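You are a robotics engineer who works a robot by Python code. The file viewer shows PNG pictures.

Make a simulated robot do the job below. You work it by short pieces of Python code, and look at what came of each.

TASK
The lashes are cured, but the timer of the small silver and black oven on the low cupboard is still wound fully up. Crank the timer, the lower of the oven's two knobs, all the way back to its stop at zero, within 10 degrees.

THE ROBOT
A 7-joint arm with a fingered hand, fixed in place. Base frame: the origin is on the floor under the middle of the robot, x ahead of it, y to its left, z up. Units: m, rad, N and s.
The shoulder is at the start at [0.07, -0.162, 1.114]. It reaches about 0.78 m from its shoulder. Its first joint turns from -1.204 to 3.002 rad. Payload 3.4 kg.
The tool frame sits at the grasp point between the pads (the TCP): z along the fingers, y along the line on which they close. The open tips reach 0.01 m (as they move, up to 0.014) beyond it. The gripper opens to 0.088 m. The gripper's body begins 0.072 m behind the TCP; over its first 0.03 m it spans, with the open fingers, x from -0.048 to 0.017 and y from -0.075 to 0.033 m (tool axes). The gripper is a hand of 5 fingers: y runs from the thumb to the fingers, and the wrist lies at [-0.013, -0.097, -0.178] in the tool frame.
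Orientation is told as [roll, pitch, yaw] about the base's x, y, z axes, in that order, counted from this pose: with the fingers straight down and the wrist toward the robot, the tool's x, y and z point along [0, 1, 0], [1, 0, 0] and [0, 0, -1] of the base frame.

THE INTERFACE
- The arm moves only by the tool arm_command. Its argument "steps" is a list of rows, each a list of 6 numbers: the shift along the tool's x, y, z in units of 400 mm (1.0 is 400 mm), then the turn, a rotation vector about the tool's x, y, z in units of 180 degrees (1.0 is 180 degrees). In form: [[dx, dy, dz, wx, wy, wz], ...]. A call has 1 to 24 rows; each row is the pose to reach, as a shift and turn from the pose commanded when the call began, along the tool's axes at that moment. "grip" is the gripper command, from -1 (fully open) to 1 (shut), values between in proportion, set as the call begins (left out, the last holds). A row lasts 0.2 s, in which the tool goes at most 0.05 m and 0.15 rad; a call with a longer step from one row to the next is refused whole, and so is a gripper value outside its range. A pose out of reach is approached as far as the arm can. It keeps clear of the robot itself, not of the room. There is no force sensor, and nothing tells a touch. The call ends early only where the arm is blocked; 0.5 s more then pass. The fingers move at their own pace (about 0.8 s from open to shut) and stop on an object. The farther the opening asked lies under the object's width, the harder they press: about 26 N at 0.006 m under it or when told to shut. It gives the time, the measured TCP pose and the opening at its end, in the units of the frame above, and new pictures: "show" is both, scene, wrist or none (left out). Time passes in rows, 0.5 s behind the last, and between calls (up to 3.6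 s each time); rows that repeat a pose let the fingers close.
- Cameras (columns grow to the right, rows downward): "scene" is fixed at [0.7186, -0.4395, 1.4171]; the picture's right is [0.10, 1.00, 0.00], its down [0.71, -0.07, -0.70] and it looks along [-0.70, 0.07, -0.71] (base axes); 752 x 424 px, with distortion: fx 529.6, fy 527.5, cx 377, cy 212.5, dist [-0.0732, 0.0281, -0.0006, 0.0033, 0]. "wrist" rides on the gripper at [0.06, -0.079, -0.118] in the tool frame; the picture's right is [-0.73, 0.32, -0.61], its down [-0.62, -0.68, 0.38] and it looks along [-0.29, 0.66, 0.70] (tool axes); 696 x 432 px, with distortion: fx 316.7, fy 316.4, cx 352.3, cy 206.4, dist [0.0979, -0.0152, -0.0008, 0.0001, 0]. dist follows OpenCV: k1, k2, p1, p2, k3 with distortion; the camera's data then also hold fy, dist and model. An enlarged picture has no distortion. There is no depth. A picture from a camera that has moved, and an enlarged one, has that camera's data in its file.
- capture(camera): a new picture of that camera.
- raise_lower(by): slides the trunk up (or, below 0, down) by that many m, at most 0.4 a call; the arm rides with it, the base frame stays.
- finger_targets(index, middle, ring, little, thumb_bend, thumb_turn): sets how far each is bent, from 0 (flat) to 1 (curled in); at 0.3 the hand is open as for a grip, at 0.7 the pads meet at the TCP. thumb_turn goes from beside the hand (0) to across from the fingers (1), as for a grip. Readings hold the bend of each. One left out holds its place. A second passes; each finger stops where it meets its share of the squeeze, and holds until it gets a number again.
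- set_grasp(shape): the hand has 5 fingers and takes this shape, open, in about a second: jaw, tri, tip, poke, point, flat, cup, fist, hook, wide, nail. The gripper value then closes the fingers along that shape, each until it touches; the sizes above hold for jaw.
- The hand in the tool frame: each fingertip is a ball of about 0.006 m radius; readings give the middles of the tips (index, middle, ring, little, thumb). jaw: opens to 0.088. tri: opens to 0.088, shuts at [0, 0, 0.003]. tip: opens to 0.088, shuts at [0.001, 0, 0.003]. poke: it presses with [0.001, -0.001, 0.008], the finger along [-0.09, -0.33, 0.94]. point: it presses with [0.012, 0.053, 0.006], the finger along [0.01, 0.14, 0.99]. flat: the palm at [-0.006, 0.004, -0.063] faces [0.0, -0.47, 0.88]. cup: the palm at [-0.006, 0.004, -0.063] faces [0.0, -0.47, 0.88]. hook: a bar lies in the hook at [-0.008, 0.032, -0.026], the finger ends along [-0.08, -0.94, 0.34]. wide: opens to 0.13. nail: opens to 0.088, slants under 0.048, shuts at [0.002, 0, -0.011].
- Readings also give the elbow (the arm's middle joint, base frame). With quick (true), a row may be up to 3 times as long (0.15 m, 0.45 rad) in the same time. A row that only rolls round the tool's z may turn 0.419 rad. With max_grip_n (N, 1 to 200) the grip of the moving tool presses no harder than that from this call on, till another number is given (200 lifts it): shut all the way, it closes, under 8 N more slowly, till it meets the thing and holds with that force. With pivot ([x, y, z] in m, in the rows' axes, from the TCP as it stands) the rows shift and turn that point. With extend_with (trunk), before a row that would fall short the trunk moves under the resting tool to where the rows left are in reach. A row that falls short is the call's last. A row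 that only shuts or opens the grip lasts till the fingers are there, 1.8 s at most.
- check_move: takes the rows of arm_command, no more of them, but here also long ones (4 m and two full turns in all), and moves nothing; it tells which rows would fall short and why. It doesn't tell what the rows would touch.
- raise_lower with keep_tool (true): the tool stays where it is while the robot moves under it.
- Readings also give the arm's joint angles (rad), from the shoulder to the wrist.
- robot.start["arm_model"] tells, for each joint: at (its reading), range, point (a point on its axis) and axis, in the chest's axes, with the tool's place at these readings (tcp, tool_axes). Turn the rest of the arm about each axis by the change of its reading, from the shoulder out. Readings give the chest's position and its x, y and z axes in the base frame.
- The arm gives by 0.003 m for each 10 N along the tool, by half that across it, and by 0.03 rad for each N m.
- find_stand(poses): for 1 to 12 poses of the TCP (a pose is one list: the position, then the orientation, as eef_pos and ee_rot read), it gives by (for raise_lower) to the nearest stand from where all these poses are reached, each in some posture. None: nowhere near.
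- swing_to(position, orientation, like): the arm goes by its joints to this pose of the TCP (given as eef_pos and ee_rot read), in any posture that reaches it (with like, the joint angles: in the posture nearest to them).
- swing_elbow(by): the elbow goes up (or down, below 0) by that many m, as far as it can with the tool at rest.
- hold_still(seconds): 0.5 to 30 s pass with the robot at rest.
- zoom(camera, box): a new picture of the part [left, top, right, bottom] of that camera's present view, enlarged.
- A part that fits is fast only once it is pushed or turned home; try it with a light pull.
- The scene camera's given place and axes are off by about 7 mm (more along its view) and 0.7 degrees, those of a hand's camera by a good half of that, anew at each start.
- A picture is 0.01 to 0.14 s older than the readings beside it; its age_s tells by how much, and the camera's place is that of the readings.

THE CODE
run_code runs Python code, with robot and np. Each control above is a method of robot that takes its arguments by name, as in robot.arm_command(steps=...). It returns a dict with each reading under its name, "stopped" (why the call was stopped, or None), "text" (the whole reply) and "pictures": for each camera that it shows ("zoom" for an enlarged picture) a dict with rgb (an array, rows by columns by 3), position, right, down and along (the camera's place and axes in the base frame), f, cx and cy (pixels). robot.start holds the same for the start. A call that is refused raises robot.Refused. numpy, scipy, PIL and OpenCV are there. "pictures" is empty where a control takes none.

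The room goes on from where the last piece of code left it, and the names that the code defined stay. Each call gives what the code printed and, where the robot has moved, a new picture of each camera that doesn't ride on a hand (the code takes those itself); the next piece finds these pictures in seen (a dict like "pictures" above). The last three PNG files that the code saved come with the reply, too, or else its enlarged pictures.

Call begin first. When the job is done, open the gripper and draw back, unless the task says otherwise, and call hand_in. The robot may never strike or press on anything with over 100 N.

Request:
begin()

```text
The code runs in /workdir/runs/start0.
clock: 0.0
eef_pos: [0.3179, -0.4453, 1.0184]
ee_rot: [0.001, -0.002, 0.0]
grip_width: 0.0878
shape: jaw
bend: [0.3, 0.3, 0.3, 0.3, 0.3, 0.97]
fingertips: [[0.0049, 0.0489, 0.0016], [-0.0079, 0.05, 0.0029], [-0.0231, 0.0504, 0.0004], [-0.0357, 0.0469, -0.0165], [-0.0001, -0.0506, 0.0013]]
joint angles: [0.173, 2.562, -0.922, 2.075, 0.202, 0.346, 1.911]
elbow: [0.0464, -0.349, 1.3586]
trunk travel left (down, up): [-0.6, 0.34]
chest position: [-0.0004, -0.002, 1.1141]
chest axes: [[1.0, 0.0, 0.0003], [0.0, 1.0, 0.0023], [-0.0003, -0.0023, 1.0]]
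at 0 s; pictures: scene
```

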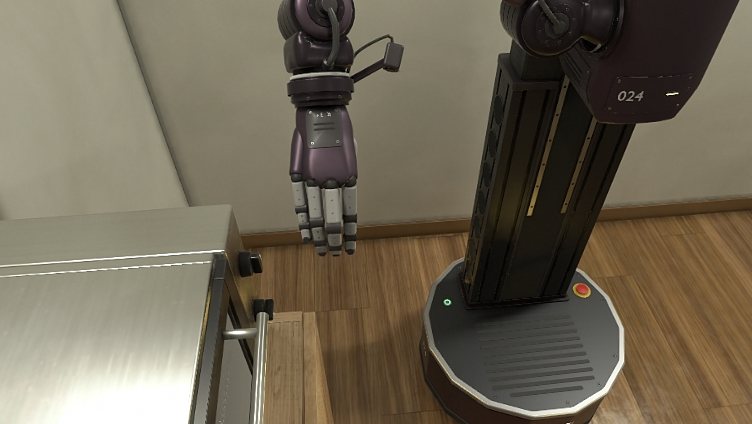

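```python
import pprint
s=robot.start
for k,v in s.items():
    if k not in('pictures',): print(k, v)
print(s['pictures'].keys())
from PIL import Image
r=robot.capture(camera='wrist')
p=r['pictures']['wrist']
print({k:v for k,v in p.items() if k!='rgb'})
Image.fromarray(p['rgb']).save('w.png')
r=robot.zoom(camera='scene',box=[190,220,330,360])
p=r['pictures']['zoom']
print({k:v for k,v in p.items() if k!='rgb'}, p['rgb'].shape)
Image.fromarray(p['rgb']).save('z.png')
```

```text
stopped None
text clock: 0.0
eef_pos: [0.3179, -0.4453, 1.0184]
ee_rot: [0.001, -0.002, 0.0]
grip_width: 0.0878
shape: jaw
bend: [0.3, 0.3, 0.3, 0.3, 0.3, 0.97]
fingertips: [[0.0049, 0.0489, 0.0016], [-0.0079, 0.05, 0.0029], [-0.0231, 0.0504, 0.0004], [-0.0357, 0.0469, -0.0165], [-0.0001, -0.0506, 0.0013]]
joint angles: [0.173, 2.562, -0.922, 2.075, 0.202, 0.346, 1.911]
elbow: [0.0464, -0.349, 1.3586]
trunk travel left (down, up): [-0.6, 0.34]
chest position: [-0.0004, -0.002, 1.1141]
chest axes: [[1.0, 0.0, 0.0003], [0.0, 1.0, 0.0023], [-0.0003, -0.0023, 1.0]]
clock 0.0
eef_pos [0.3179, -0.4453, 1.0184]
ee_rot [0.001, -0.002, 0.0]
grip_width 0.0878
shape jaw
bend [0.3, 0.3, 0.3, 0.3, 0.3, 0.97]
fingertips [[0.0049, 0.0489, 0.0016], [-0.0079, 0.05, 0.0029], [-0.0231, 0.0504, 0.0004], [-0.0357, 0.0469, -0.0165], [-0.0001, -0.0506, 0.0013]]
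joint angles [0.173, 2.562, -0.922, 2.075, 0.202, 0.346, 1.911]
elbow [0.0464, -0.349, 1.3586]
trunk travel left (down, up) [-0.6, 0.34]
chest position [-0.0004, -0.002, 1.1141]
chest axes [[1.0, 0.0, 0.0003], [0.0, 1.0, 0.0023], [-0.0003, -0.0023, 1.0]]
arm_model {'at': [0.17296, 2.56302, -0.92171, 2.07467, 0.20176, 0.3461, 1.91148], 'range': [[-1.15192, 2.96706], [-0.40143, 2.56563], [-2.56563, 2.56563], [0.03491, 2.51327], [-2.86234, 2.86234], [-1.41372, 1.41372], [-3.00197, 3.00197]], 'point': [[0.0703, -0.0926, 0.0002], [0.0703, -0.1591, 0.0003], [0.057, -0.2097, 0.0769], [0.045, -0.3466, 0.2463], [0.1055, -0.3962, 0.2055], [0.222, -0.4533, 0.0844], [0.2551, -0.4535, 0.0404]], 'axis': [[0.0, -1.0, 0.0023], [-0.9851, -0.0004, -0.1719], [-0.1439, -0.545, 0.826], [0.728, 0.5071, 0.4614], [0.6565, -0.3216, -0.6823], [0.7528, 0.3366, 0.5657], [0.6014, -0.0024, -0.7989]], 'slides': [False, False, False, False, False, False, False], 'tcp': [0.3188, -0.4413, -0.0936], 'tool_axes': [[-0.0007, 1.0, -0.0036], [1.0, 0.0007, -0.0005], [-0.0005, -0.0036, -1.0]]}
dict_keys(['scene', 'wrist'])
{'position': array([ 0.2385, -0.3861,  1.1356]), 'right': array([ 0.3236, -0.7256,  0.6072]), 'down': array([-0.6792, -0.625 , -0.3847]), 'along': array([ 0.6588, -0.288 , -0.6952]), 'f': 316.7, 'cx': 352.3, 'cy': 206.4, 'fy': 316.4, 'dist': array([ 0.0979, -0.0152, -0.0008,  0.0001,  0.    ]), 'model': 'radial', 'age_s': 0.043}
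{'position': array([ 0.7186, -0.4395,  1.4171]), 'right': array([0.0956, 0.9954, 0.    ]), 'down': array([ 0.706 , -0.0678, -0.705 ]), 'along': array([-0.7017,  0.0674, -0.7092]), 'f': 1556.3, 'cx': 725.1, 'cy': -22.2, 'age_s': 0.112} (421, 752, 3)
at 0 s; pictures: w.png, z.png
```

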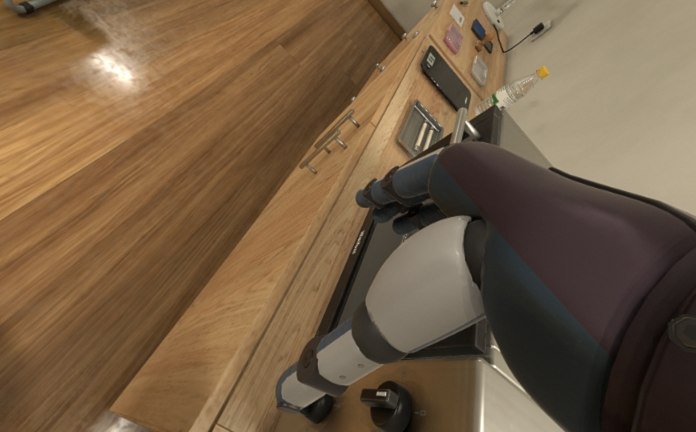

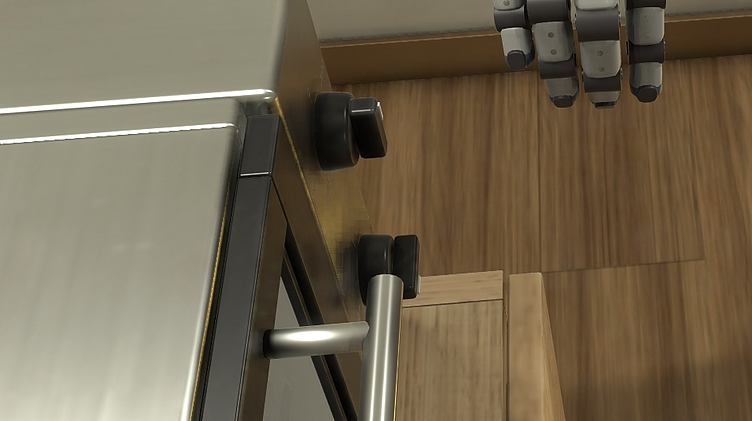

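```python
import cv2
from scipy.spatial.transform import Rotation as Rot
np.set_printoptions(precision=4,suppress=True)
R0=np.array([[0,1,0],[1,0,0],[0,0,-1.]]).T
def Rof(rpy): return Rot.from_euler('xyz',rpy).as_matrix()@R0
def rpyof(R): return Rot.from_matrix(R@R0.T).as_euler('xyz')
def ray(p,u,v):
    if 'dist' in p and p['dist'] is not None:
        K=np.array([[p['f'],0,p['cx']],[0,p.get('fy',p['f']),p['cy']],[0,0,1]])
        x,y=cv2.undistortPoints(np.array([[[u,v]]],float),K,np.array(p['dist']))[0,0]
    else: x,y=(u-p['cx'])/p['f'],(v-p['cy'])/p['f']
    d=x*np.array(p['right'])+y*np.array(p['down'])+np.array(p['along'])
    return np.array(p['position']),d/np.linalg.norm(d)
def proj(p,X):
    X=np.atleast_2d(X)-p['position']
    c=np.stack([X@p['right'],X@p['down'],X@p['along']],1)
    K=np.array([[p['f'],0,p['cx']],[0,p.get('fy',p['f']),p['cy']],[0,0,1]])
    d=np.array(p['dist']) if 'dist' in p else np.zeros(5)
    return cv2.projectPoints(c,np.zeros(3),np.zeros(3),K,d)[0][:,0]
def tri(rays):
    A=np.zeros((3,3));b=np.zeros(3)
    for o,d in rays:
        M=np.eye(3)-np.outer(d,d);A+=M;b+=M@o
    X=np.linalg.solve(A,b)
    return X,[np.linalg.norm(np.cross(X-o,d)) for o,d in rays]
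S0=robot.start['pictures']['scene'];W0=robot.start['pictures']['wrist']
print({k:v for k,v in S0.items() if k!='rgb'})
print(tri([ray(S0,257,262),ray(W0,378,398)]))
print(tri([ray(S0,268,308),ray(W0,305,405)]))
r=robot.zoom(camera='wrist',box=[260,330,460,432]);Image.fromarray(r['pictures']['zoom']['rgb']).save('z.png')
print(Rof([0,0,0]))
```

```text
{'position': array([ 0.7186, -0.4395,  1.4171]), 'right': array([0.0956, 0.9954, 0.    ]), 'down': array([ 0.706 , -0.0678, -0.705 ]), 'along': array([-0.7017,  0.0674, -0.7092]), 'f': 529.6, 'cx': 377.0, 'cy': 212.5, 'fy': 527.5, 'dist': array([-0.0732,  0.0281, -0.0006,  0.0033,  0.    ]), 'model': 'radial', 'age_s': 0.112}
(array([ 0.3056, -0.5466,  0.9331]), [np.float64(0.003932905048910798), np.float64(0.003932905048910717)])
(array([ 0.3   , -0.5502,  0.8298]), [np.float64(0.004848689952789069), np.float64(0.004848689952789256)])
[[ 0.  1.  0.]
 [ 1.  0.  0.]
 [ 0.  0. -1.]]
at 0 s; pictures: z.png
```

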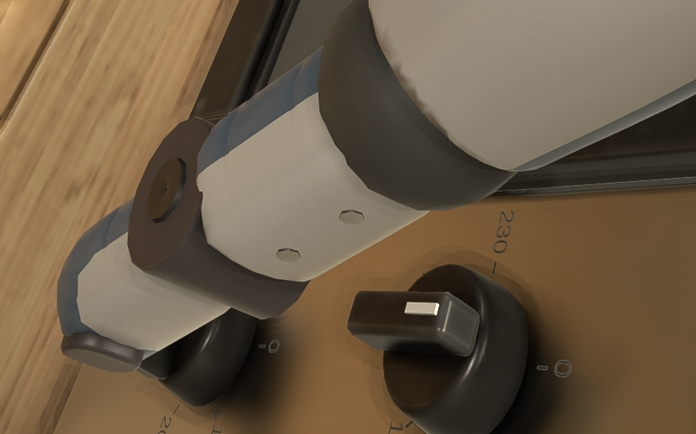

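```python
AM=robot.start['arm_model']
q0=np.array(AM['at']);rng=np.array(AM['range']);PT=np.array(AM['point']);AX=np.array(AM['axis']);AX/=np.linalg.norm(AX,axis=1)[:,None]
TCP0=np.array(AM['tcp']);TA0=np.array(AM['tool_axes']).T
def fk(q,chest=np.array([-0.0004,-0.002,1.1141]),all=False):
    R=np.eye(3);t=np.zeros(3);pts=[]
    for i in range(7):
        pts.append(R@PT[i]+t+chest)
        Ri=Rot.from_rotvec(AX[i]*(q[i]-q0[i])).as_matrix()
        t=R@(PT[i]-Ri@PT[i])+t;R=R@Ri
    if all: return R@TCP0+t+chest,R@TA0,np.array(pts)
    return R@TCP0+t+chest,R@TA0
from scipy.optimize import least_squares
def ik(P,R,qi,cz=1.1141,w=0.002):
    ch=np.array([0,-0.002,cz])
    mid=rng.mean(1);half=(rng[:,1]-rng[:,0])/2
    def f(q):
        p,r=fk(q,ch)
        return np.r_[p-P,0.2*Rot.from_matrix(r@R.T).as_rotvec(),w*((q-mid)/half)**3]
    s=least_squares(f,np.clip(qi,rng[:,0]+.011,rng[:,1]-.011),bounds=(rng[:,0]+.01,rng[:,1]-.01))
    return s.x,np.linalg.norm(s.fun[:6])
def Rface(a,n=np.array([0,1.,0])):
    # tool z=-n ; a=0: tool y=+x (fingers to +x); a>0 is CCW as seen from the front
    z=-n/np.linalg.norm(n);y=np.cross([0,0,1.],z);y/=np.linalg.norm(y);x=np.cross(y,z)
    return Rot.from_rotvec(-z*np.radians(a)).as_matrix()@np.array([x,y,z]).T
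print(Rface(0),Rface(90))
for cz in (1.114,1.0,0.9,1.25):
    print('cz',cz)
    for sgn in (1,-1):
        q=q0.copy()
        for a in range(0,181*sgn,30*sgn):
            q,e=ik(np.array([0.30,-0.55,0.83]),Rface(a),q,cz)
            print(a,q.round(2),round(e,4),fk(q,np.array([0,0,cz]),True)[2][3].round(2))
```

```text
[[ 0.  1.  0.]
 [ 0.  0. -1.]
 [-1.  0.  0.]] [[-1.  0.  0.]
 [ 0.  0. -1.]
 [-0. -1.  0.]]
cz 1.114
0 [ 1.54  1.69 -2.56  2.03 -0.61 -1.4   0.89] 0.0365 [ 0.05 -0.47  1.09]
30 [ 1.62  1.62 -2.56  2.07 -0.28 -1.4   0.36] 0.0071 [ 0.07 -0.47  1.09]
60 [-0.96  1.98 -0.15  2.06  0.28 -1.33  0.24] 0.0001 [ 0.18 -0.44  1.16]
90 [-1.07  2.21 -0.09  1.94  0.79 -1.17 -0.22] 0.0001 [ 0.24 -0.41  1.18]
120 [-1.14  2.26 -0.    1.8   1.17 -1.24 -0.83] 0.014 [ 0.26 -0.4   1.17]
150 [-1.14  2.3  -0.    1.76  1.35 -1.38 -1.33] 0.0478 [ 0.27 -0.39  1.17]
180 [-1.14  2.42 -0.12  1.78  1.45 -1.4  -1.74] 0.0847 [ 0.29 -0.37  1.18]
0 [ 1.54  1.69 -2.56  2.03 -0.61 -1.4   0.89] 0.0365 [ 0.05 -0.47  1.09]
-30 [ 1.58  1.79 -2.56  2.01 -0.78 -1.4   1.3 ] 0.0799 [ 0.02 -0.46  1.09]
-60 [ 1.72  1.94 -2.56  2.04 -0.84 -1.4   1.63] 0.1251 [-0.02 -0.45  1.08]
-90 [ 2.49  2.56 -2.56  1.9  -1.2  -0.99  1.7 ] 0.1415 [-0.06 -0.34  0.9 ]
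-120 [ 2.61  2.56 -2.56  1.93 -0.99 -1.28  1.98] 0.1615 [-0.03 -0.34  0.89]
-150 [ 2.75  2.56 -2.56  1.85 -0.84 -1.4   2.41] 0.166 [-0.   -0.34  0.88]
-180 [ 2.82  2.56 -2.56  1.79 -0.64 -1.4   2.9 ] 0.1621 [ 0.01 -0.34  0.87]
cz 1.0
0 [ 2.15  2.16 -2.56  2.27 -0.6  -1.24  0.15] 0.0001 [-0.05 -0.43  0.89]
30 [ 0.88  1.85 -1.52  2.32 -0.06 -1.4   0.12] 0.0001 [ 0.03 -0.46  1.04]
60 [-0.33  2.19 -0.57  2.27  0.46 -1.21  0.12] 0.0 [ 0.15 -0.42  1.15]
90 [-0.52  2.29 -0.37  2.13  0.94 -1.18 -0.45] 0.0 [ 0.19 -0.4   1.16]
120 [-0.76  2.41 -0.24  1.95  1.33 -1.25 -0.96] 0.0 [ 0.25 -0.37  1.14]
150 [-1.01  2.54 -0.21  1.78  1.58 -1.37 -1.4 ] 0.0001 [ 0.3  -0.34  1.11]
180 [-1.1   2.56 -0.28  1.74  1.56 -1.4  -1.78] 0.0418 [ 0.31 -0.34  1.09]
0 [ 2.15  2.16 -2.56  2.27 -0.6  -1.24  0.15] 0.0001 [-0.05 -0.43  0.89]
-30 [ 1.94  2.04 -2.56  2.2  -0.88 -1.4   0.89] 0.0251 [-0.04 -0.44  0.93]
-60 [ 2.07  2.16 -2.56  2.17 -1.01 -1.4   1.27] 0.0634 [-0.06 -0.42  0.9 ]
-90 [ 2.59  2.56 -2.56  2.04 -1.3  -1.13  1.52] 0.081 [-0.04 -0.34  0.78]
-120 [ 2.72  2.56 -2.56  2.03 -1.2  -1.35  1.84] 0.1047 [-0.01 -0.34  0.76]
-150 [ 2.88  2.56 -2.56  1.93 -1.12 -1.4   2.25] 0.1215 [ 0.03 -0.34  0.75]
-180 [ 2.96  2.56 -2.56  1.86 -0.96 -1.4   2.73] 0.137 [ 0.05 -0.34  0.75]
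cz 0.9
0 [ 1.68  2.05 -1.9   2.43 -0.24 -1.33  0.12] 0.0001 [-0.05 -0.45  0.88]
30 [ 0.36  2.2  -0.9   2.41  0.24 -1.24  0.25] 0.0001 [ 0.03 -0.42  1.06]
60 [ 0.13  2.3  -0.64  2.31  0.74 -1.16 -0.27] 0.0 [ 0.07 -0.4   1.09]
90 [-0.14  2.39 -0.45  2.16  1.16 -1.2  -0.77] 0.0 [ 0.13 -0.38  1.11]
120 [-0.42  2.5  -0.35  2.    1.45 -1.3  -1.21] 0.0 [ 0.19 -0.35  1.11]
150 [-0.62  2.56 -0.35  1.9   1.55 -1.4  -1.59] 0.0189 [ 0.24 -0.34  1.09]
180 [-0.72  2.56 -0.43  1.88  1.46 -1.4  -1.94] 0.0656 [ 0.26 -0.34  1.07]
0 [ 1.68  2.05 -1.9   2.43 -0.24 -1.33  0.12] 0.0001 [-0.05 -0.45  0.88]
-30 [ 2.28  2.23 -2.41  2.35 -0.73 -1.24  0.39] 0.0001 [-0.05 -0.41  0.77]
-60 [ 2.73  2.56 -2.56  2.22 -1.17 -1.02  0.74] 0.0037 [-0.01 -0.34  0.66]
-90 [ 2.8   2.56 -2.56  2.14 -1.33 -1.15  1.25] 0.0347 [ 0.01 -0.34  0.66]
-120 [ 2.92  2.56 -2.56  2.1  -1.32 -1.33  1.63] 0.062 [ 0.04 -0.34  0.65]
-150 [ 2.96  2.56 -2.56  2.06 -1.27 -1.4   2.07] 0.0891 [ 0.05 -0.34  0.65]
-180 [ 2.96  2.56 -2.55  2.04 -1.12 -1.4   2.57] 0.1245 [ 0.05 -0.34  0.65]
cz 1.25
0 [-0.37  0.4   0.24  1.37 -1.63 -0.73  0.7 ] 0.0 [-0.01 -0.28  0.98]
30 [-0.35  0.3   0.41  1.57 -0.91 -0.59 -0.53] 0.0 [-0.   -0.26  0.97]
60 [-0.2   0.23  0.5   1.62 -0.55 -0.87 -1.45] 0.0 [ 0.04 -0.24  0.95]
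90 [ 0.08  0.06  0.71  1.51 -0.77 -1.05 -2.08] 0.0 [ 0.12 -0.2   0.95]
120 [ 0.4  -0.06  1.06  1.26 -1.38 -0.99 -2.4 ] 0.0 [ 0.21 -0.17  0.97]
150 [ 0.6   0.01  1.34  0.87 -2.09 -1.08 -2.36] 0.0 [ 0.25 -0.19  1.  ]
180 [ 0.68  0.21  1.78  0.36 -2.85 -1.4  -2.36] 0.0076 [ 0.25 -0.25  1.02]
0 [-0.37  0.4   0.24  1.37 -1.63 -0.73  0.7 ] 0.0 [-0.01 -0.28  0.98]
-30 [-0.21  0.35  0.23  1.04 -2.06 -1.05  1.5 ] 0.0 [ 0.04 -0.27  0.96]
-60 [ 0.13  0.25  0.63  0.5  -2.6  -1.4   2.23] 0.0005 [ 0.13 -0.25  0.96]
-90 [ 0.27  0.13  1.07  0.57 -2.85 -1.4   2.67] 0.026 [ 0.16 -0.23  0.96]
-120 [ 0.37  0.09  1.15  0.62 -2.67 -1.4   2.99] 0.0388 [ 0.19 -0.21  0.97]
-150 [ 0.29  0.08  0.79  0.9  -1.96 -1.4   2.99] 0.0551 [ 0.18 -0.2   0.96]
-180 [ 0.29  0.02  0.81  1.23 -1.57 -1.35  2.99] 0.0752 [ 0.18 -0.19  0.96]
at 0 s; pictures: none, as the robot has not moved
```

```python
last=robot.start
def upd(r):
    global last
    last=r
    print('t',r['clock'],'pos',r['eef_pos'],'rot',r['ee_rot'],'w',r['grip_width'],'q',r['joint angles'],'chest',r['chest position'][2],'stopped',r['stopped'])
    return r
def pose(r=None):
    r=r or last
    return np.array(r['eef_pos']),Rof(r['ee_rot'])
def rows_to(P,R,frm=None,dl=0.03,da=0.12):
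    p0,r0=frm or pose()
    dp=r0.T@(np.array(P)-p0);w=Rot.from_matrix(r0.T@R).as_rotvec()
    n=int(max(1,np.ceil(np.linalg.norm(dp)/dl),np.ceil(np.linalg.norm(w)/da)))
    return [list(np.r_[dp*k/n/0.4,w*k/n/np.pi]) for k in range(1,n+1)]
def goto(P,R,dl=0.03,da=0.12,**kw):
    rows=rows_to(P,R,dl=dl,da=da)
    assert len(rows)<=24,len(rows)
    return upd(robot.arm_command(steps=[[float(x) for x in r] for r in rows],**kw))
def snap(cam,name,box=None):
    if box is None: p=robot.capture(camera=cam)['pictures'][cam]
    else: p=robot.zoom(camera=cam,box=[int(b) for b in box])['pictures']['zoom']
    Image.fromarray(p['rgb']).save(name);return p
upd(robot.raise_lower(by=-0.11,keep_tool=True))
rows=rows_to([0.30,-0.43,0.88],Rface(60))
print(len(rows));print(robot.check_move(steps=[[float(x) for x in r] for r in rows])['text'])
```

```text
t 2.2 pos [0.3174, -0.4464, 1.0192] rot [0.001, -0.002, 0.0] w 0.0878 q [0.426, 2.564, -0.707, 1.887, -0.405, 0.735, 2.597] chest 1.0046 stopped None
16
would fall short: row 8, 9, 10, 11, 12, 13, 14, 15, 16 (row 8: joint 2, 7 at its end (1 is at the shoulder); short by 0.004 m and 0.035 rad; the last pose is in reach with the trunk moved by 0.1 m; with extend_with the robot looks for a place from which the rows are in reach)
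fingertips at the last pose, as now bent (base frame): [[0.321, -0.431, 0.835], [0.333, -0.432, 0.841], [0.346, -0.429, 0.848], [0.356, -0.413, 0.856], [0.276, -0.43, 0.923]]
at 2 s; pictures: scene
```

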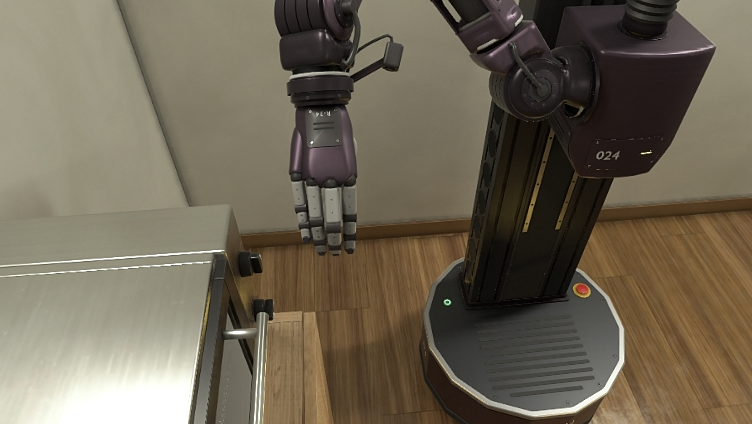

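```python
def margin(q): return np.min(np.minimum(q-rng[:,0],rng[:,1]-q))
for cz in (1.2,1.25,1.3,1.35,1.4):
  for y in (-0.55,-0.45):
    out=[]
    qs,e=ik(np.array([0.30,y,0.83]),Rface(30),np.array([-0.35,0.3,0.41,1.57,-0.91,-0.59,-0.53]),cz)
    print('cz',cz,'y',y,qs.round(2),round(e,4),fk(qs,np.array([0,0,cz]),True)[2][3].round(2))
    for sgn in (-1,1):
        q=qs.copy()
        for a in range(30,30+sgn*181,20*sgn):
            q,e=ik(np.array([0.30,y,0.83]),Rface(a),q,cz)
            out.append((a,round(float(margin(q)),2) if e<1e-3 else 'x'))
    print(sorted(set(out),key=lambda t:t[0]))
```

```text
cz 1.2 y -0.55 [-0.36  0.26  0.51  1.78 -0.65 -0.64 -0.87] 0.0 [-0.01 -0.25  0.92]
[(-150, 'x'), (-130, 'x'), (-110, 'x'), (-90, 'x'), (-70, 0.11), (-50, 0.3), (-30, 0.49), (-10, 0.71), (10, 0.68), (30, 0.66), (50, 0.54), (70, 0.36), (90, 0.29), (110, 0.32), (130, 0.27), (150, 0.3), (170, 0.24), (190, 0.03), (210, 'x')]
cz 1.2 y -0.45 [-0.43  0.14  0.28  1.98 -0.89 -0.85 -0.74] 0.0 [-0.03 -0.21  0.91]
[(-150, 'x'), (-130, 'x'), (-110, 'x'), (-90, 'x'), (-70, 0.07), (-50, 0.24), (-30, 0.41), (-10, 0.57), (10, 0.59), (30, 0.54), (50, 0.41), (70, 0.26), (90, 0.19), (110, 0.12), (130, 0.06), (150, 0.03), (170, 0.08), (190, 0.04), (210, 'x')]
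cz 1.25 y -0.55 [-0.35  0.3   0.41  1.57 -0.91 -0.59 -0.53] 0.0 [-0.   -0.26  0.97]
[(-150, 'x'), (-130, 'x'), (-110, 'x'), (-90, 'x'), (-70, 'x'), (-50, 0.12), (-30, 0.36), (-10, 0.58), (10, 0.76), (30, 0.7), (50, 0.65), (70, 0.46), (90, 0.37), (110, 0.38), (130, 0.33), (150, 0.33), (170, 0.02), (190, 'x'), (210, 'x')]
cz 1.25 y -0.45 [-0.41  0.18  0.21  1.77 -1.06 -0.81 -0.48] 0.0 [-0.03 -0.22  0.96]
[(-150, 'x'), (-130, 'x'), (-110, 'x'), (-90, 'x'), (-70, 'x'), (-50, 0.11), (-30, 0.32), (-10, 0.5), (10, 0.61), (30, 0.58), (50, 0.48), (70, 0.34), (90, 0.25), (110, 0.17), (130, 0.11), (150, 0.11), (170, 0.09), (190, 'x'), (210, 'x')]
cz 1.3 y -0.55 [-0.29  0.37  0.26  1.32 -1.18 -0.6  -0.13] 0.0 [ 0.01 -0.28  1.02]
[(-150, 'x'), (-130, 'x'), (-110, 'x'), (-90, 'x'), (-70, 'x'), (-50, 'x'), (-30, 0.15), (-10, 0.44), (10, 0.66), (30, 0.77), (50, 0.71), (70, 0.56), (90, 0.46), (110, 0.44), (130, 0.44), (150, 'x'), (170, 'x'), (190, 'x'), (210, 'x')]
cz 1.3 y -0.45 [-0.36  0.21  0.13  1.53 -1.23 -0.8  -0.22] 0.0 [-0.01 -0.23  1.01]
[(-150, 'x'), (-130, 'x'), (-110, 'x'), (-90, 'x'), (-70, 'x'), (-50, 'x'), (-30, 0.18), (-10, 0.4), (10, 0.57), (30, 0.61), (50, 0.54), (70, 0.42), (90, 0.32), (110, 0.23), (130, 0.18), (150, 0.2), (170, 'x'), (190, 'x'), (210, 'x')]
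cz 1.35 y -0.55 [-0.18  0.45  0.    0.99 -1.36 -0.69  0.28] 0.0 [ 0.05 -0.3   1.07]
[(-150, 'x'), (-130, 'x'), (-110, 'x'), (-90, 'x'), (-70, 'x'), (-50, 'x'), (-30, 'x'), (-10, 'x'), (10, 0.53), (30, 0.72), (50, 0.77), (70, 0.66), (90, 0.56), (110, 0.53), (130, 'x'), (150, 'x'), (170, 'x'), (190, 'x'), (210, 'x')]
cz 1.35 y -0.45 [-0.26  0.24  0.04  1.24 -1.4  -0.81  0.07] 0.0 [ 0.02 -0.23  1.05]
[(-150, 'x'), (-130, 'x'), (-110, 'x'), (-90, 'x'), (-70, 'x'), (-50, 'x'), (-30, 'x'), (-10, 0.26), (10, 0.49), (30, 0.6), (50, 0.58), (70, 0.48), (90, 0.39), (110, 0.3), (130, 0.31), (150, 'x'), (170, 'x'), (190, 'x'), (210, 'x')]
cz 1.4 y -0.55 [ 0.19  0.46 -0.73  0.26 -1.29 -0.82  0.92] 0.0005 [ 0.15 -0.28  1.12]
[(-150, 'x'), (-130, 'x'), (-110, 'x'), (-90, 'x'), (-70, 'x'), (-50, 'x'), (-30, 'x'), (-10, 'x'), (10, 'x'), (30, 0.22), (50, 0.59), (70, 0.59), (90, 0.28), (110, 'x'), (130, 'x'), (150, 'x'), (170, 'x'), (190, 'x'), (210, 'x')]
cz 1.4 y -0.45 [-0.1   0.27 -0.12  0.84 -1.54 -0.87  0.41] 0.0 [ 0.07 -0.24  1.1 ]
[(-150, 'x'), (-130, 'x'), (-110, 'x'), (-90, 'x'), (-70, 'x'), (-50, 'x'), (-30, 'x'), (-10, 'x'), (10, 0.32), (30, 0.54), (50, 0.6), (70, 0.55), (90, 0.47), (110, 0.42), (130, 'x'), (150, 'x'), (170, 'x'), (190, 'x'), (210, 'x')]
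at 2 s; pictures: none, as the robot has not moved
```

```python
upd(robot.raise_lower(by=0.215))
P,R=pose()
rows=rows_to([0.42,-0.25,1.10],R)
print(robot.check_move(steps=[[float(x) for x in r] for r in rows])['text'])
```

```text
t 5.4 pos [0.3184, -0.4457, 1.2326] rot [0.001, -0.002, 0.002] w 0.0878 q [0.428, 2.562, -0.707, 1.888, -0.408, 0.737, 2.601] chest 1.2201 stopped None
would fall short: row 5, 6, 7, 8, 9 (row 5: joint 2, 7 at its end (1 is at the shoulder); short by 0.029 m and 0.017 rad; another posture of the arm reaches the last pose; with extend_with the robot looks for a place from which the rows are in reach)
fingertips at the last pose, as now bent (base frame): [[0.469, -0.244, 1.099], [0.47, -0.258, 1.098], [0.47, -0.272, 1.101], [0.468, -0.285, 1.117], [0.37, -0.249, 1.1]]
at 5 s; pictures: scene
```

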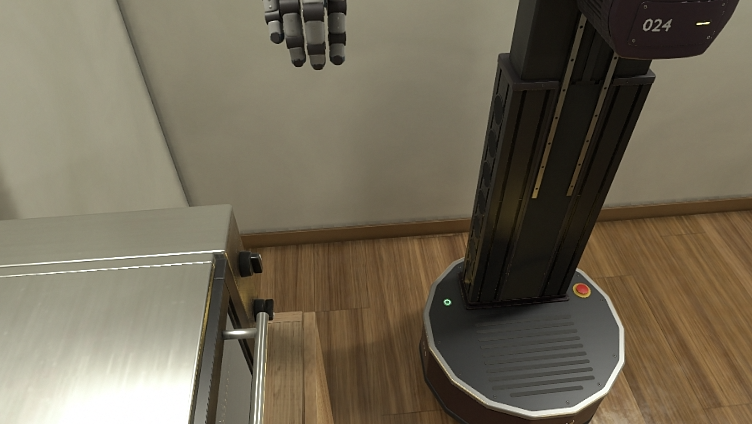

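```python
S1=seen['scene']
qc=np.array(last['joint angles']);ch=np.array([0,-0.002,1.22])
for Pt,a in (([0.38,-0.42,1.1],30),([0.42,-0.38,1.05],30),([0.45,-0.40,1.15],30)):
    qt,e=ik(np.array(Pt),Rface(a),np.array([-0.35,0.3,0.41,1.57,-0.91,-0.59,-0.53]),1.22)
    print(Pt,qt.round(2),e)
    for s in np.linspace(0,1,9):
        p,r,pts=fk(qc+(qt-qc)*s,ch,True);print('  ',p.round(2),'el',pts[3].round(2),'wr',pts[5].round(2))
Z1=snap('scene','z1.png',[200,230,310,340])
```

```text
[0.38, -0.42, 1.1] [ 0.41 -0.21  0.53  2.44 -0.64 -1.32 -2.06] 7.151690913684351e-05
   [ 0.32 -0.44  1.23] el [-0.01 -0.35  1.46] wr [ 0.22 -0.46  1.41]
   [ 0.41 -0.39  1.2 ] el [ 0.02 -0.42  1.39] wr [ 0.28 -0.44  1.34]
   [ 0.49 -0.33  1.22] el [ 0.06 -0.46  1.3 ] wr [ 0.32 -0.4   1.29]
   [ 0.53 -0.28  1.28] el [ 0.1  -0.47  1.21] wr [ 0.34 -0.36  1.26]
   [ 0.52 -0.29  1.34] el [ 0.15 -0.45  1.12] wr [ 0.35 -0.32  1.24]
   [ 0.49 -0.35  1.36] el [ 0.18 -0.39  1.04] wr [ 0.34 -0.3   1.23]
   [ 0.45 -0.41  1.32] el [ 0.2  -0.31  0.98] wr [ 0.33 -0.28  1.21]
   [ 0.41 -0.44  1.22] el [ 0.22 -0.21  0.95] wr [ 0.32 -0.26  1.19]
   [ 0.38 -0.42  1.1 ] el [ 0.21 -0.11  0.95] wr [ 0.3  -0.24  1.16]
[0.42, -0.38, 1.05] [ 0.25 -0.18  0.29  2.27 -0.84 -1.23 -1.68] 4.048529693605656e-05
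   [ 0.32 -0.44  1.23] el [-0.01 -0.35  1.46] wr [ 0.22 -0.46  1.41]
   [ 0.41 -0.41  1.19] el [ 0.02 -0.42  1.39] wr [ 0.28 -0.45  1.33]
   [ 0.49 -0.35  1.18] el [ 0.06 -0.46  1.31] wr [ 0.32 -0.42  1.27]
   [ 0.54 -0.3   1.2 ] el [ 0.1  -0.47  1.21] wr [ 0.35 -0.38  1.22]
   [ 0.55 -0.3   1.24] el [ 0.14 -0.45  1.12] wr [ 0.36 -0.33  1.19]
   [ 0.54 -0.33  1.26] el [ 0.16 -0.39  1.03] wr [ 0.37 -0.29  1.16]
   [ 0.51 -0.37  1.23] el [ 0.18 -0.31  0.97] wr [ 0.36 -0.26  1.15]
   [ 0.47 -0.4   1.15] el [ 0.18 -0.22  0.93] wr [ 0.36 -0.23  1.13]
   [ 0.42 -0.38  1.05] el [ 0.17 -0.11  0.93] wr [ 0.34 -0.2   1.11]
[0.45, -0.4, 1.15] [ 0.67 -0.26  0.44  2.22 -0.86 -1.3  -2.05] 4.663302591353133e-05
   [ 0.32 -0.44  1.23] el [-0.01 -0.35  1.46] wr [ 0.22 -0.46  1.41]
   [ 0.42 -0.41  1.21] el [ 0.02 -0.42  1.39] wr [ 0.27 -0.45  1.35]
   [ 0.5  -0.35  1.24] el [ 0.06 -0.46  1.3 ] wr [ 0.32 -0.42  1.3 ]
   [ 0.54 -0.32  1.31] el [ 0.11 -0.47  1.21] wr [ 0.35 -0.38  1.28]
   [ 0.53 -0.33  1.38] el [ 0.16 -0.44  1.13] wr [ 0.36 -0.34  1.26]
   [ 0.5  -0.37  1.4 ] el [ 0.21 -0.38  1.06] wr [ 0.37 -0.31  1.25]
   [ 0.47 -0.42  1.35] el [ 0.25 -0.3   1.01] wr [ 0.37 -0.28  1.24]
   [ 0.45 -0.44  1.26] el [ 0.28 -0.2   0.99] wr [ 0.37 -0.25  1.23]
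   [ 0.45 -0.4   1.15] el [ 0.28 -0.09  1.  ] wr [ 0.37 -0.22  1.21]
at 5 s; pictures: z1.png
```

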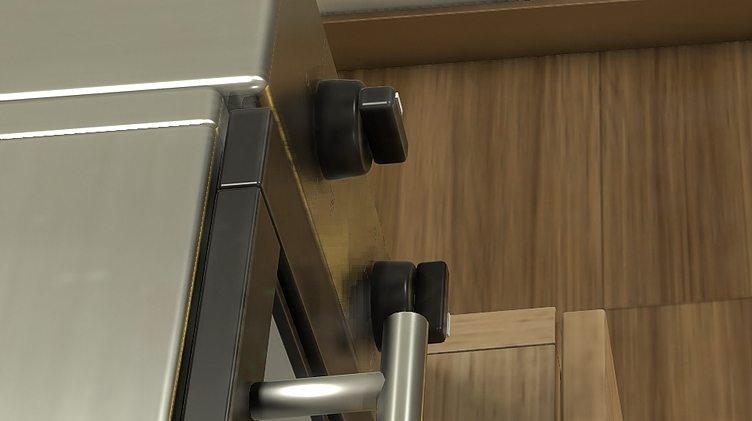

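```python
Pt=np.array([0.42,-0.38,1.05]);Rt=Rface(30)
qt,e=ik(Pt,Rt,np.array([-0.35,0.3,0.41,1.57,-0.91,-0.59,-0.53]),1.22)
try:
    upd(robot.swing_to(position=Pt.tolist(),orientation=rpyof(Rt).tolist(),like=qt.tolist()))
    rows=rows_to([0.31,-0.43,0.86],Rface(60))
    print(robot.check_move(steps=[[float(x) for x in r] for r in rows])['text'])
    snap('wrist','w.png')
except robot.Refused as ex: print(ex)
```

```text
it found no way there; nothing moved
at 5 s; pictures: scene
```

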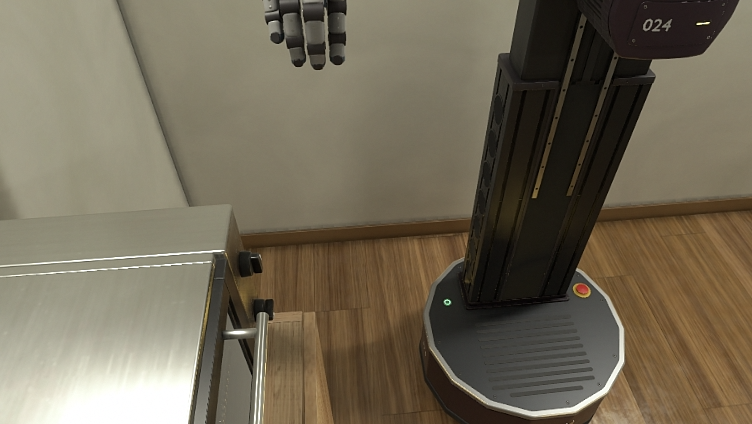

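```python
Pt=np.array([0.42,-0.40,1.00]);Rt=Rface(20)
qt,e=ik(Pt,Rt,np.array([-0.35,0.3,0.41,1.57,-0.91,-0.59,-0.53]),1.22);print(qt,e)
qc=np.array(last['joint angles'])
for s in (0.33,0.66,1.0):
    q=qc+(qt-qc)*s;p,r=fk(q,ch);print(s,p,q)
    try: upd(robot.swing_to(position=p.tolist(),orientation=rpyof(r).tolist(),like=q.tolist()))
    except robot.Refused as ex: print(ex);break
snap('wrist','w.png')
```

```text
[ 0.0516 -0.0144  0.2448  2.1598 -0.8257 -1.0659 -1.2258] 2.0576150972041063e-05
0.33 [ 0.5141 -0.3326  1.1566] [ 0.3038  1.7118 -0.3929  1.9777 -0.5458  0.142   1.3381]
t 7.9 pos [0.5149, -0.3331, 1.1562] rot [-0.918, -0.393, 1.178] w 0.0878 q [0.243, 1.723, -0.333, 1.983, -0.564, 0.136, 1.363] chest 1.2191 stopped None
0.66 [ 0.5534 -0.3399  1.1836] [ 0.1796  0.8616 -0.0788  2.0674 -0.6837 -0.4529  0.0753]
it found no way there; nothing moved
at 8 s; pictures: scene, w.png
```

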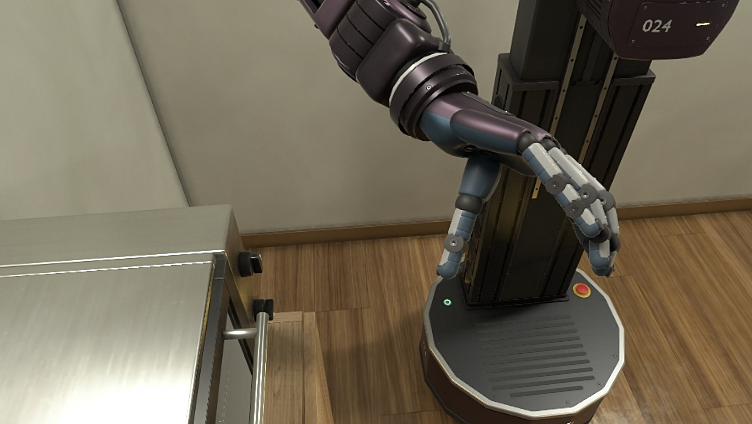

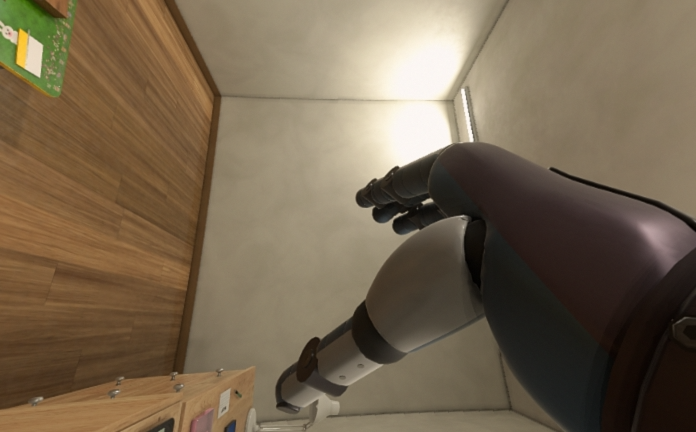

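```python
print(last['text'])
for P_,a in (([0.42,-0.40,1.00],20),([0.45,-0.38,1.00],0),([0.45,-0.40,0.95],30)):
    rows=rows_to(P_,Rface(a),dl=0.05,da=0.14)
    print(len(rows),robot.check_move(steps=[[float(x) for x in r] for r in rows])['text'])
```

```text
clock: 7.9
eef_pos: [0.5149, -0.3331, 1.1562]
ee_rot: [-0.918, -0.393, 1.178]
grip_width: 0.0878
shape: jaw
bend: [0.3, 0.3, 0.3, 0.3, 0.3, 0.97]
fingertips: [[0.0049, 0.0489, 0.0016], [-0.0079, 0.05, 0.0029], [-0.0231, 0.0504, 0.0004], [-0.0357, 0.0469, -0.0165], [-0.0001, -0.0506, 0.0013]]
joint angles: [0.243, 1.723, -0.333, 1.983, -0.564, 0.136, 1.363]
elbow: [0.0865, -0.4713, 1.2618]
trunk travel left (down, up): [-0.705, 0.235]
chest position: [0.0012, -0.0027, 1.2191]
chest axes: [[1.0, 0.0, -0.0001], [0.0, 1.0, 0.0024], [0.0001, -0.0024, 1.0]]
11 would fall short: row 9, 10, 11 (row 9: joint 2, 6 at its end (1 is at the shoulder); short by 0.017 m and 0.14 rad; another posture of the arm reaches the last pose; with extend_with the robot looks for a place from which the rows are in reach)
fingertips at the last pose, as now bent (base frame): [[0.464, -0.401, 0.979], [0.47, -0.402, 0.992], [0.474, -0.399, 1.005], [0.477, -0.383, 1.018], [0.372, -0.4, 1.017]]
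11 every row is in reach
fingertips at the last pose, as now bent (base frame): [[0.498, -0.381, 0.995], [0.499, -0.382, 1.009], [0.499, -0.379, 1.023], [0.497, -0.363, 1.036], [0.399, -0.38, 1.0]]
11 would fall short: row 10, 11 (row 10: joint 2, 6 at its end (1 is at the shoulder); short by 0.018 m and 0.122 rad; another posture of the arm reaches the last pose; with extend_with the robot looks for a place from which the rows are in reach)
fingertips at the last pose, as now bent (base frame): [[0.49, -0.401, 0.921], [0.497, -0.402, 0.933], [0.504, -0.399, 0.945], [0.509, -0.383, 0.958], [0.406, -0.4, 0.975]]
at 8 s; pictures: scene
```

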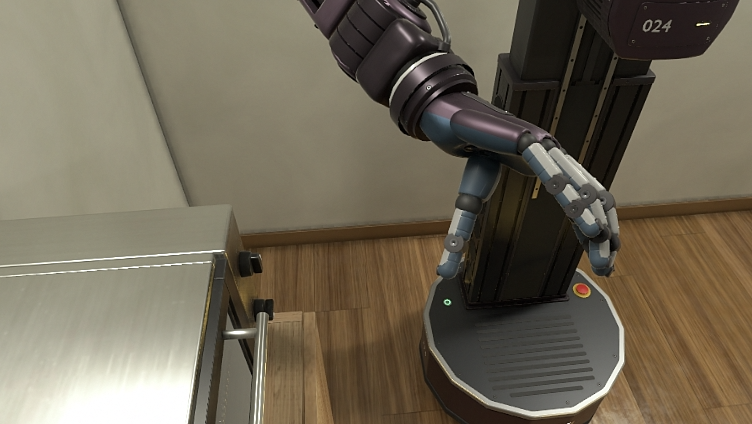

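```python
r=upd(robot.swing_elbow(by=-0.2));print(r['elbow'])
rows=rows_to([0.45,-0.38,0.98],Rface(0))
t=robot.check_move(steps=[[float(x) for x in r] for r in rows])['text'];print(t)
if 'every row' in t:
    r=goto([0.45,-0.38,0.98],Rface(0));print(r['elbow'])
W=snap('wrist','w.png')
```

```text
t 10.2 pos [0.5148, -0.3342, 1.154] rot [-0.916, -0.396, 1.18] w 0.0878 q [0.677, 1.637, -0.623, 1.977, -1.115, 0.272, 1.894] chest 1.2021 stopped None
[0.0879, -0.4713, 1.2192]
every row is in reach
fingertips at the last pose, as now bent (base frame): [[0.499, -0.381, 0.978], [0.5, -0.382, 0.992], [0.5, -0.379, 1.006], [0.498, -0.363, 1.019], [0.4, -0.379, 0.982]]
t 15.2 pos [0.4502, -0.3782, 0.9826] rot [-1.569, -0.007, -0.008] w 0.0879 q [0.077, 0.45, -0.244, 2.021, -1.005, -1.374, -0.372] chest 1.2026 stopped None
[0.1186, -0.2891, 0.9249]
at 15 s; pictures: scene, w.png
```

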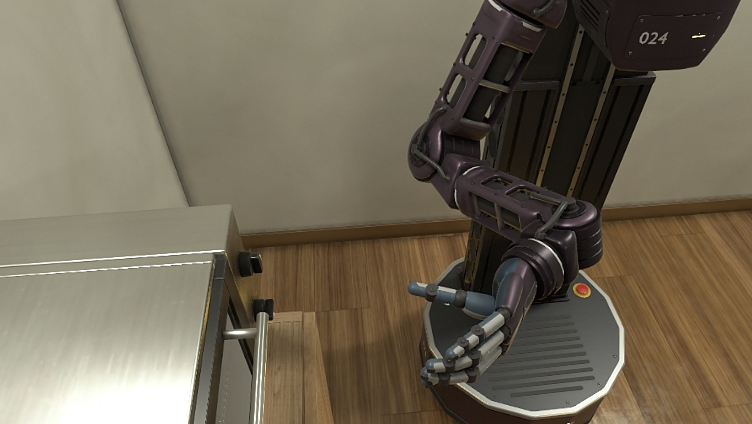

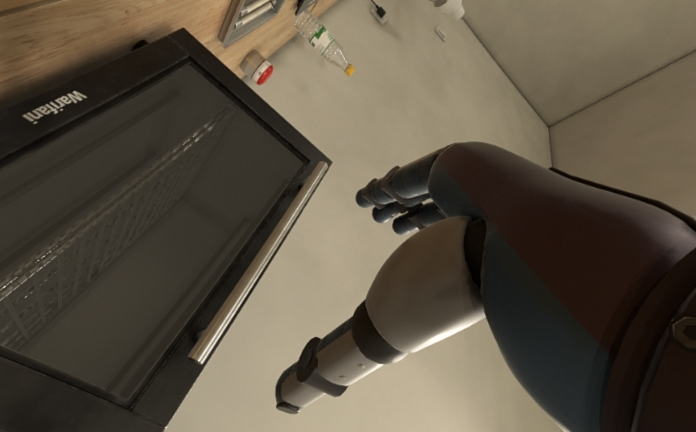

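```python
def chk(P,R,**kw):
    rows=rows_to(P,R,**kw)
    t=robot.check_move(steps=[[float(x) for x in r] for r in rows])['text']
    ok='every row' in t
    if not ok: print(t)
    return ok
if chk([0.30,-0.44,0.85],Rface(10)):
    r=goto([0.30,-0.44,0.85],Rface(10));print(r['elbow'])
W1=snap('wrist','w.png')
print(proj(W1,[[0.30,-0.55,0.83],[0.305,-0.55,0.933]]))
```

```text
t 17.0 pos [0.2984, -0.4413, 0.8508] rot [-1.574, 0.177, 0.004] w 0.0879 q [-0.531, 0.374, 0.063, 1.977, -1.173, -1.012, -0.058] chest 1.2029 stopped None
[-0.0517, -0.2754, 0.9398]
[[234.2025 283.6057]
 [335.581  373.3715]]
at 17 s; pictures: scene, w.png
```

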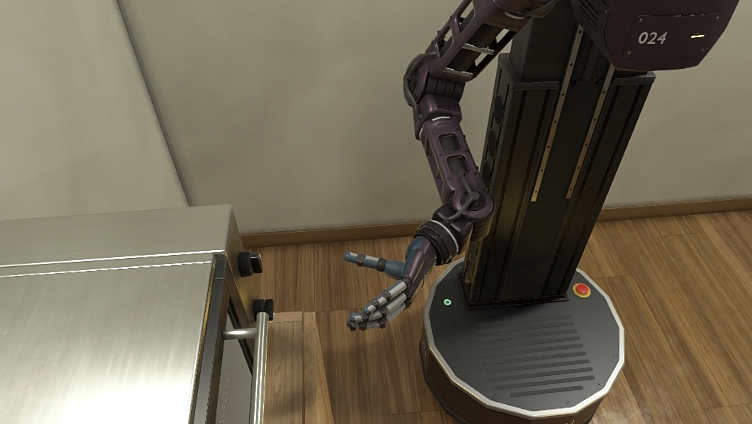

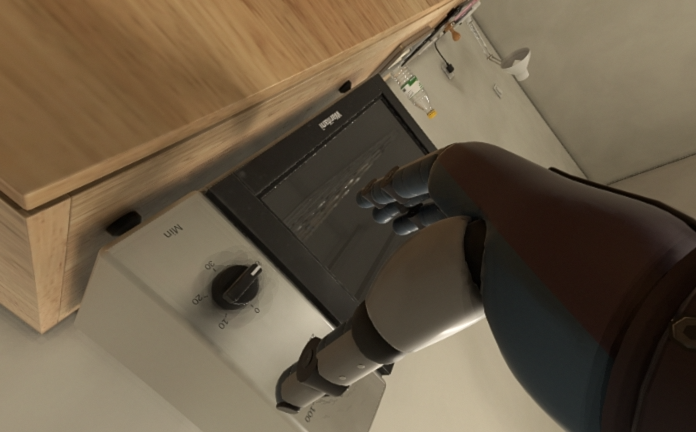

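```python
Z2=snap('wrist','z2.png',[170,235,310,335]);print({k:v for k,v in Z2.items() if k!='rgb'})
if chk([0.30,-0.44,0.86],Rface(110)):
    r=goto([0.30,-0.44,0.86],Rface(110));print(r['elbow'])
W2=snap('wrist','w.png')
c=proj(W2,[[0.30,-0.555,0.83]])[0];print(c)
Z3=snap('wrist','z3.png',[c[0]-70,c[1]-50,c[0]+70,c[1]+50]);print({k:v for k,v in Z3.items() if k!='rgb'})
```

```text
{'position': array([ 0.2091, -0.3232,  0.8055]), 'right': array([0.4429, 0.6117, 0.6554]), 'down': array([-0.5594, -0.3827,  0.7353]), 'along': array([ 0.7006, -0.6923,  0.1727]), 'f': 1391.8, 'cx': 828.5, 'cy': -122.7, 'age_s': 0.032}
would fall short: row 15 (row 15: the arm would meet the robot's body; short by 0.0 m and 0.052 rad; another posture of the arm reaches the last pose; with extend_with the robot looks for a place from which the rows are in reach)
fingertips at the last pose, as now bent (base frame): [[0.279, -0.442, 0.816], [0.292, -0.443, 0.81], [0.305, -0.44, 0.805], [0.318, -0.424, 0.802], [0.318, -0.441, 0.907]]
[231.5891 285.1877]
{'position': array([ 0.2091, -0.3232,  0.8055]), 'right': array([0.4429, 0.6117, 0.6554]), 'down': array([-0.5594, -0.3827,  0.7353]), 'along': array([ 0.7006, -0.6923,  0.1727]), 'f': 1391.8, 'cx': 866.1, 'cy': -122.4, 'age_s': 0.032}
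at 17 s; pictures: scene, z2.png, w.png, z3.png
```

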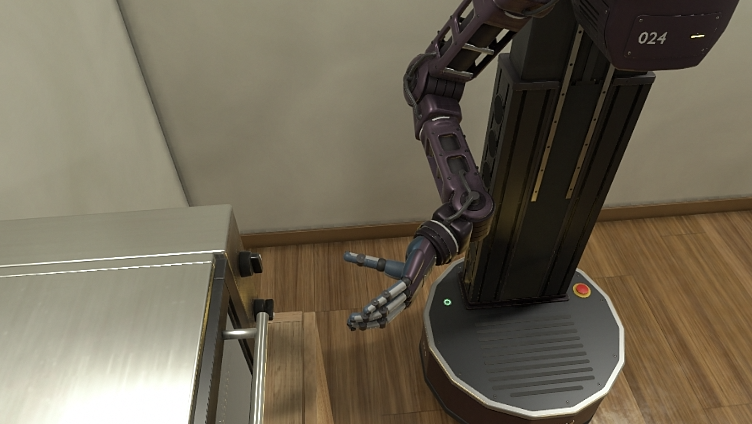

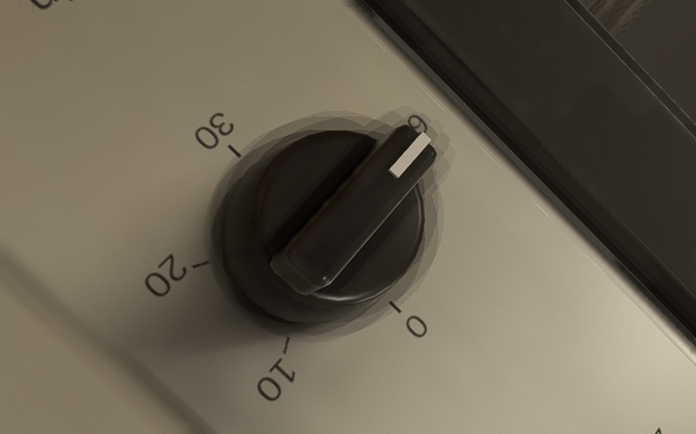

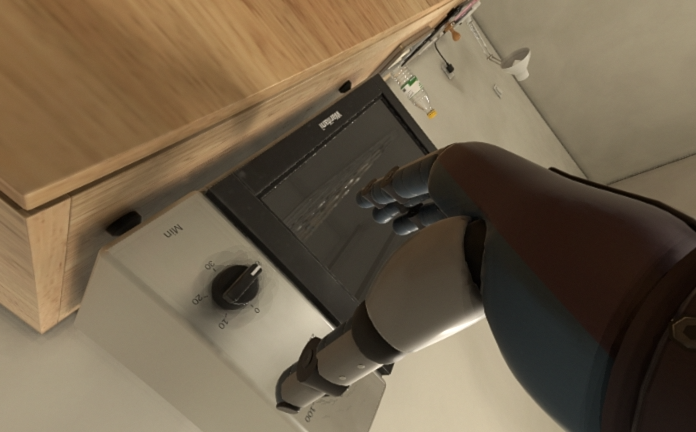

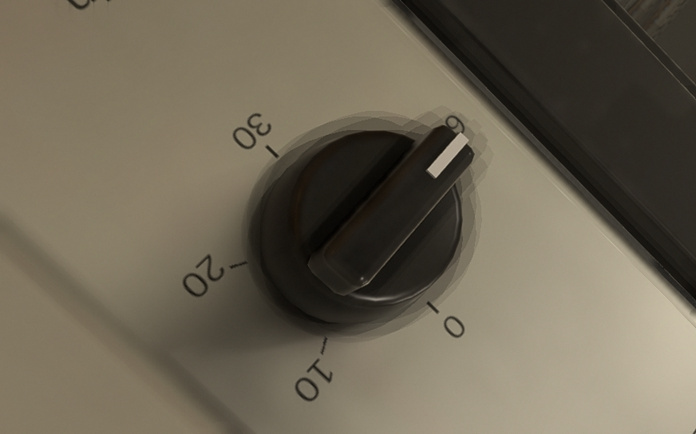

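```python
if chk([0.33,-0.45,0.86],Rface(90)):
    r=goto([0.33,-0.45,0.86],Rface(90));print(r['elbow'])
W2=snap('wrist','w.png')
c=proj(W2,[[0.30,-0.555,0.83]])[0];print(c)
Z3=snap('wrist','z3.png',[c[0]-70,c[1]-50,c[0]+70,c[1]+50]);print({k:v for k,v in Z3.items() if k!='rgb'})
```

```text
t 20.0 pos [0.3316, -0.4491, 0.8602] rot [0.87, 1.566, 2.44] w 0.0879 q [0.075, -0.075, 0.466, 1.887, -0.897, -1.417, -2.155] chest 1.2015 stopped None
[0.1166, -0.1506, 0.8933]
[244.8474 246.23  ]
{'position': array([ 0.2706, -0.3316,  0.9398]), 'right': array([ 0.7234,  0.6091, -0.3249]), 'down': array([ 0.6269, -0.3826,  0.6787]), 'along': array([ 0.289 , -0.6947, -0.6587]), 'f': 1383.9, 'cx': 809.9, 'cy': 45.3, 'age_s': 0.039}
at 20 s; pictures: scene, w.png, z3.png
```

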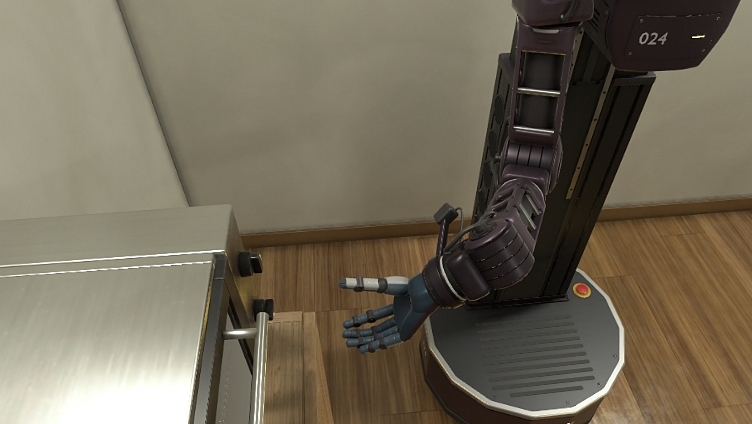

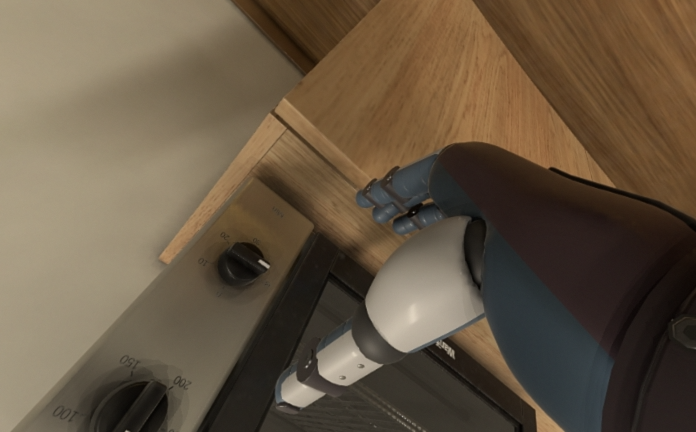

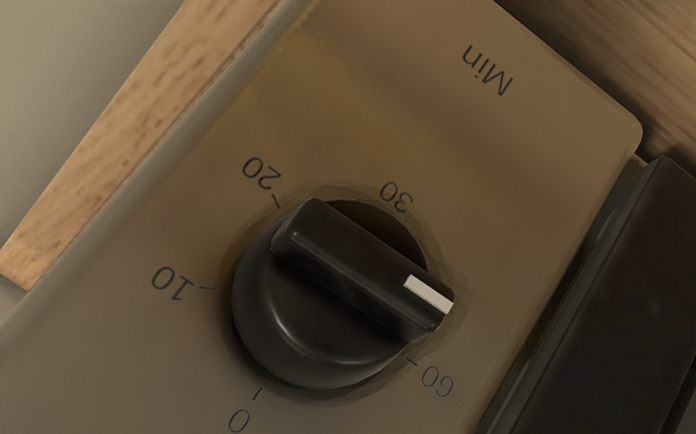

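```python
F={'t0':((395,307),(256.5,393)),'t10':((288,345),(207,289)),'t20':((201,264),(277,201)),'win':((393.5,174),(407.5,280)),'wout':((426,135.5),(450,308.5)),'0':((416,326),(239,421))}
for k,(a,b) in F.items(): print(k,*tri([ray(Z2,*a),ray(Z3,*b)]))
if chk([0.39,-0.46,0.88],Rface(10)):
    r=goto([0.39,-0.46,0.88],Rface(10));print(r['elbow'])
W3=snap('wrist','w.png')
c=proj(W3,[[0.30,-0.555,0.83]])[0];print(c)
Z4=snap('wrist','z3.png',[max(0,c[0]-80),c[1]-60,c[0]+80,min(432,c[1]+60)]);print({k:v for k,v in Z4.items() if k!='rgb'})
```

```text
t0 [ 0.3078 -0.5765  0.855 ] [np.float64(2.3774087938547787e-05), np.float64(2.3774087938633426e-05)]
t10 [ 0.2906 -0.5765  0.845 ] [np.float64(3.580002401003204e-05), np.float64(3.5800024010195846e-05)]
t20 [ 0.2908 -0.5767  0.8247] [np.float64(0.00021234456989962082), np.float64(0.00021234456989954276)]
win [ 0.3137 -0.5507  0.8348] [np.float64(0.00017625762826038626), np.float64(0.00017625762826045348)]
wout [ 0.3227 -0.5508  0.8344] [np.float64(6.392871339653865e-05), np.float64(6.392871339642688e-05)]
0 [ 0.3081 -0.5768  0.8603] [np.float64(4.964571635362885e-05), np.float64(4.964571635358912e-05)]
t 23.5 pos [0.3883, -0.4613, 0.8807] rot [-1.573, 0.173, -0.004] w 0.0879 q [-0.194, 0.202, 0.241, 1.855, -1.052, -0.799, -0.433] chest 1.2019 stopped None
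[0.0389, -0.2272, 0.9]
[ 38.5961 392.1367]
{'position': array([ 0.3019, -0.3421,  0.8342]), 'right': array([0.4441, 0.608 , 0.6581]), 'down': array([-0.5647, -0.3803,  0.7325]), 'along': array([ 0.6956, -0.6969,  0.1744]), 'f': 1450.4, 'cx': 1585.1, 'cy': -528.4, 'age_s': 0.045}
at 24 s; pictures: scene, w.png, z3.png
```

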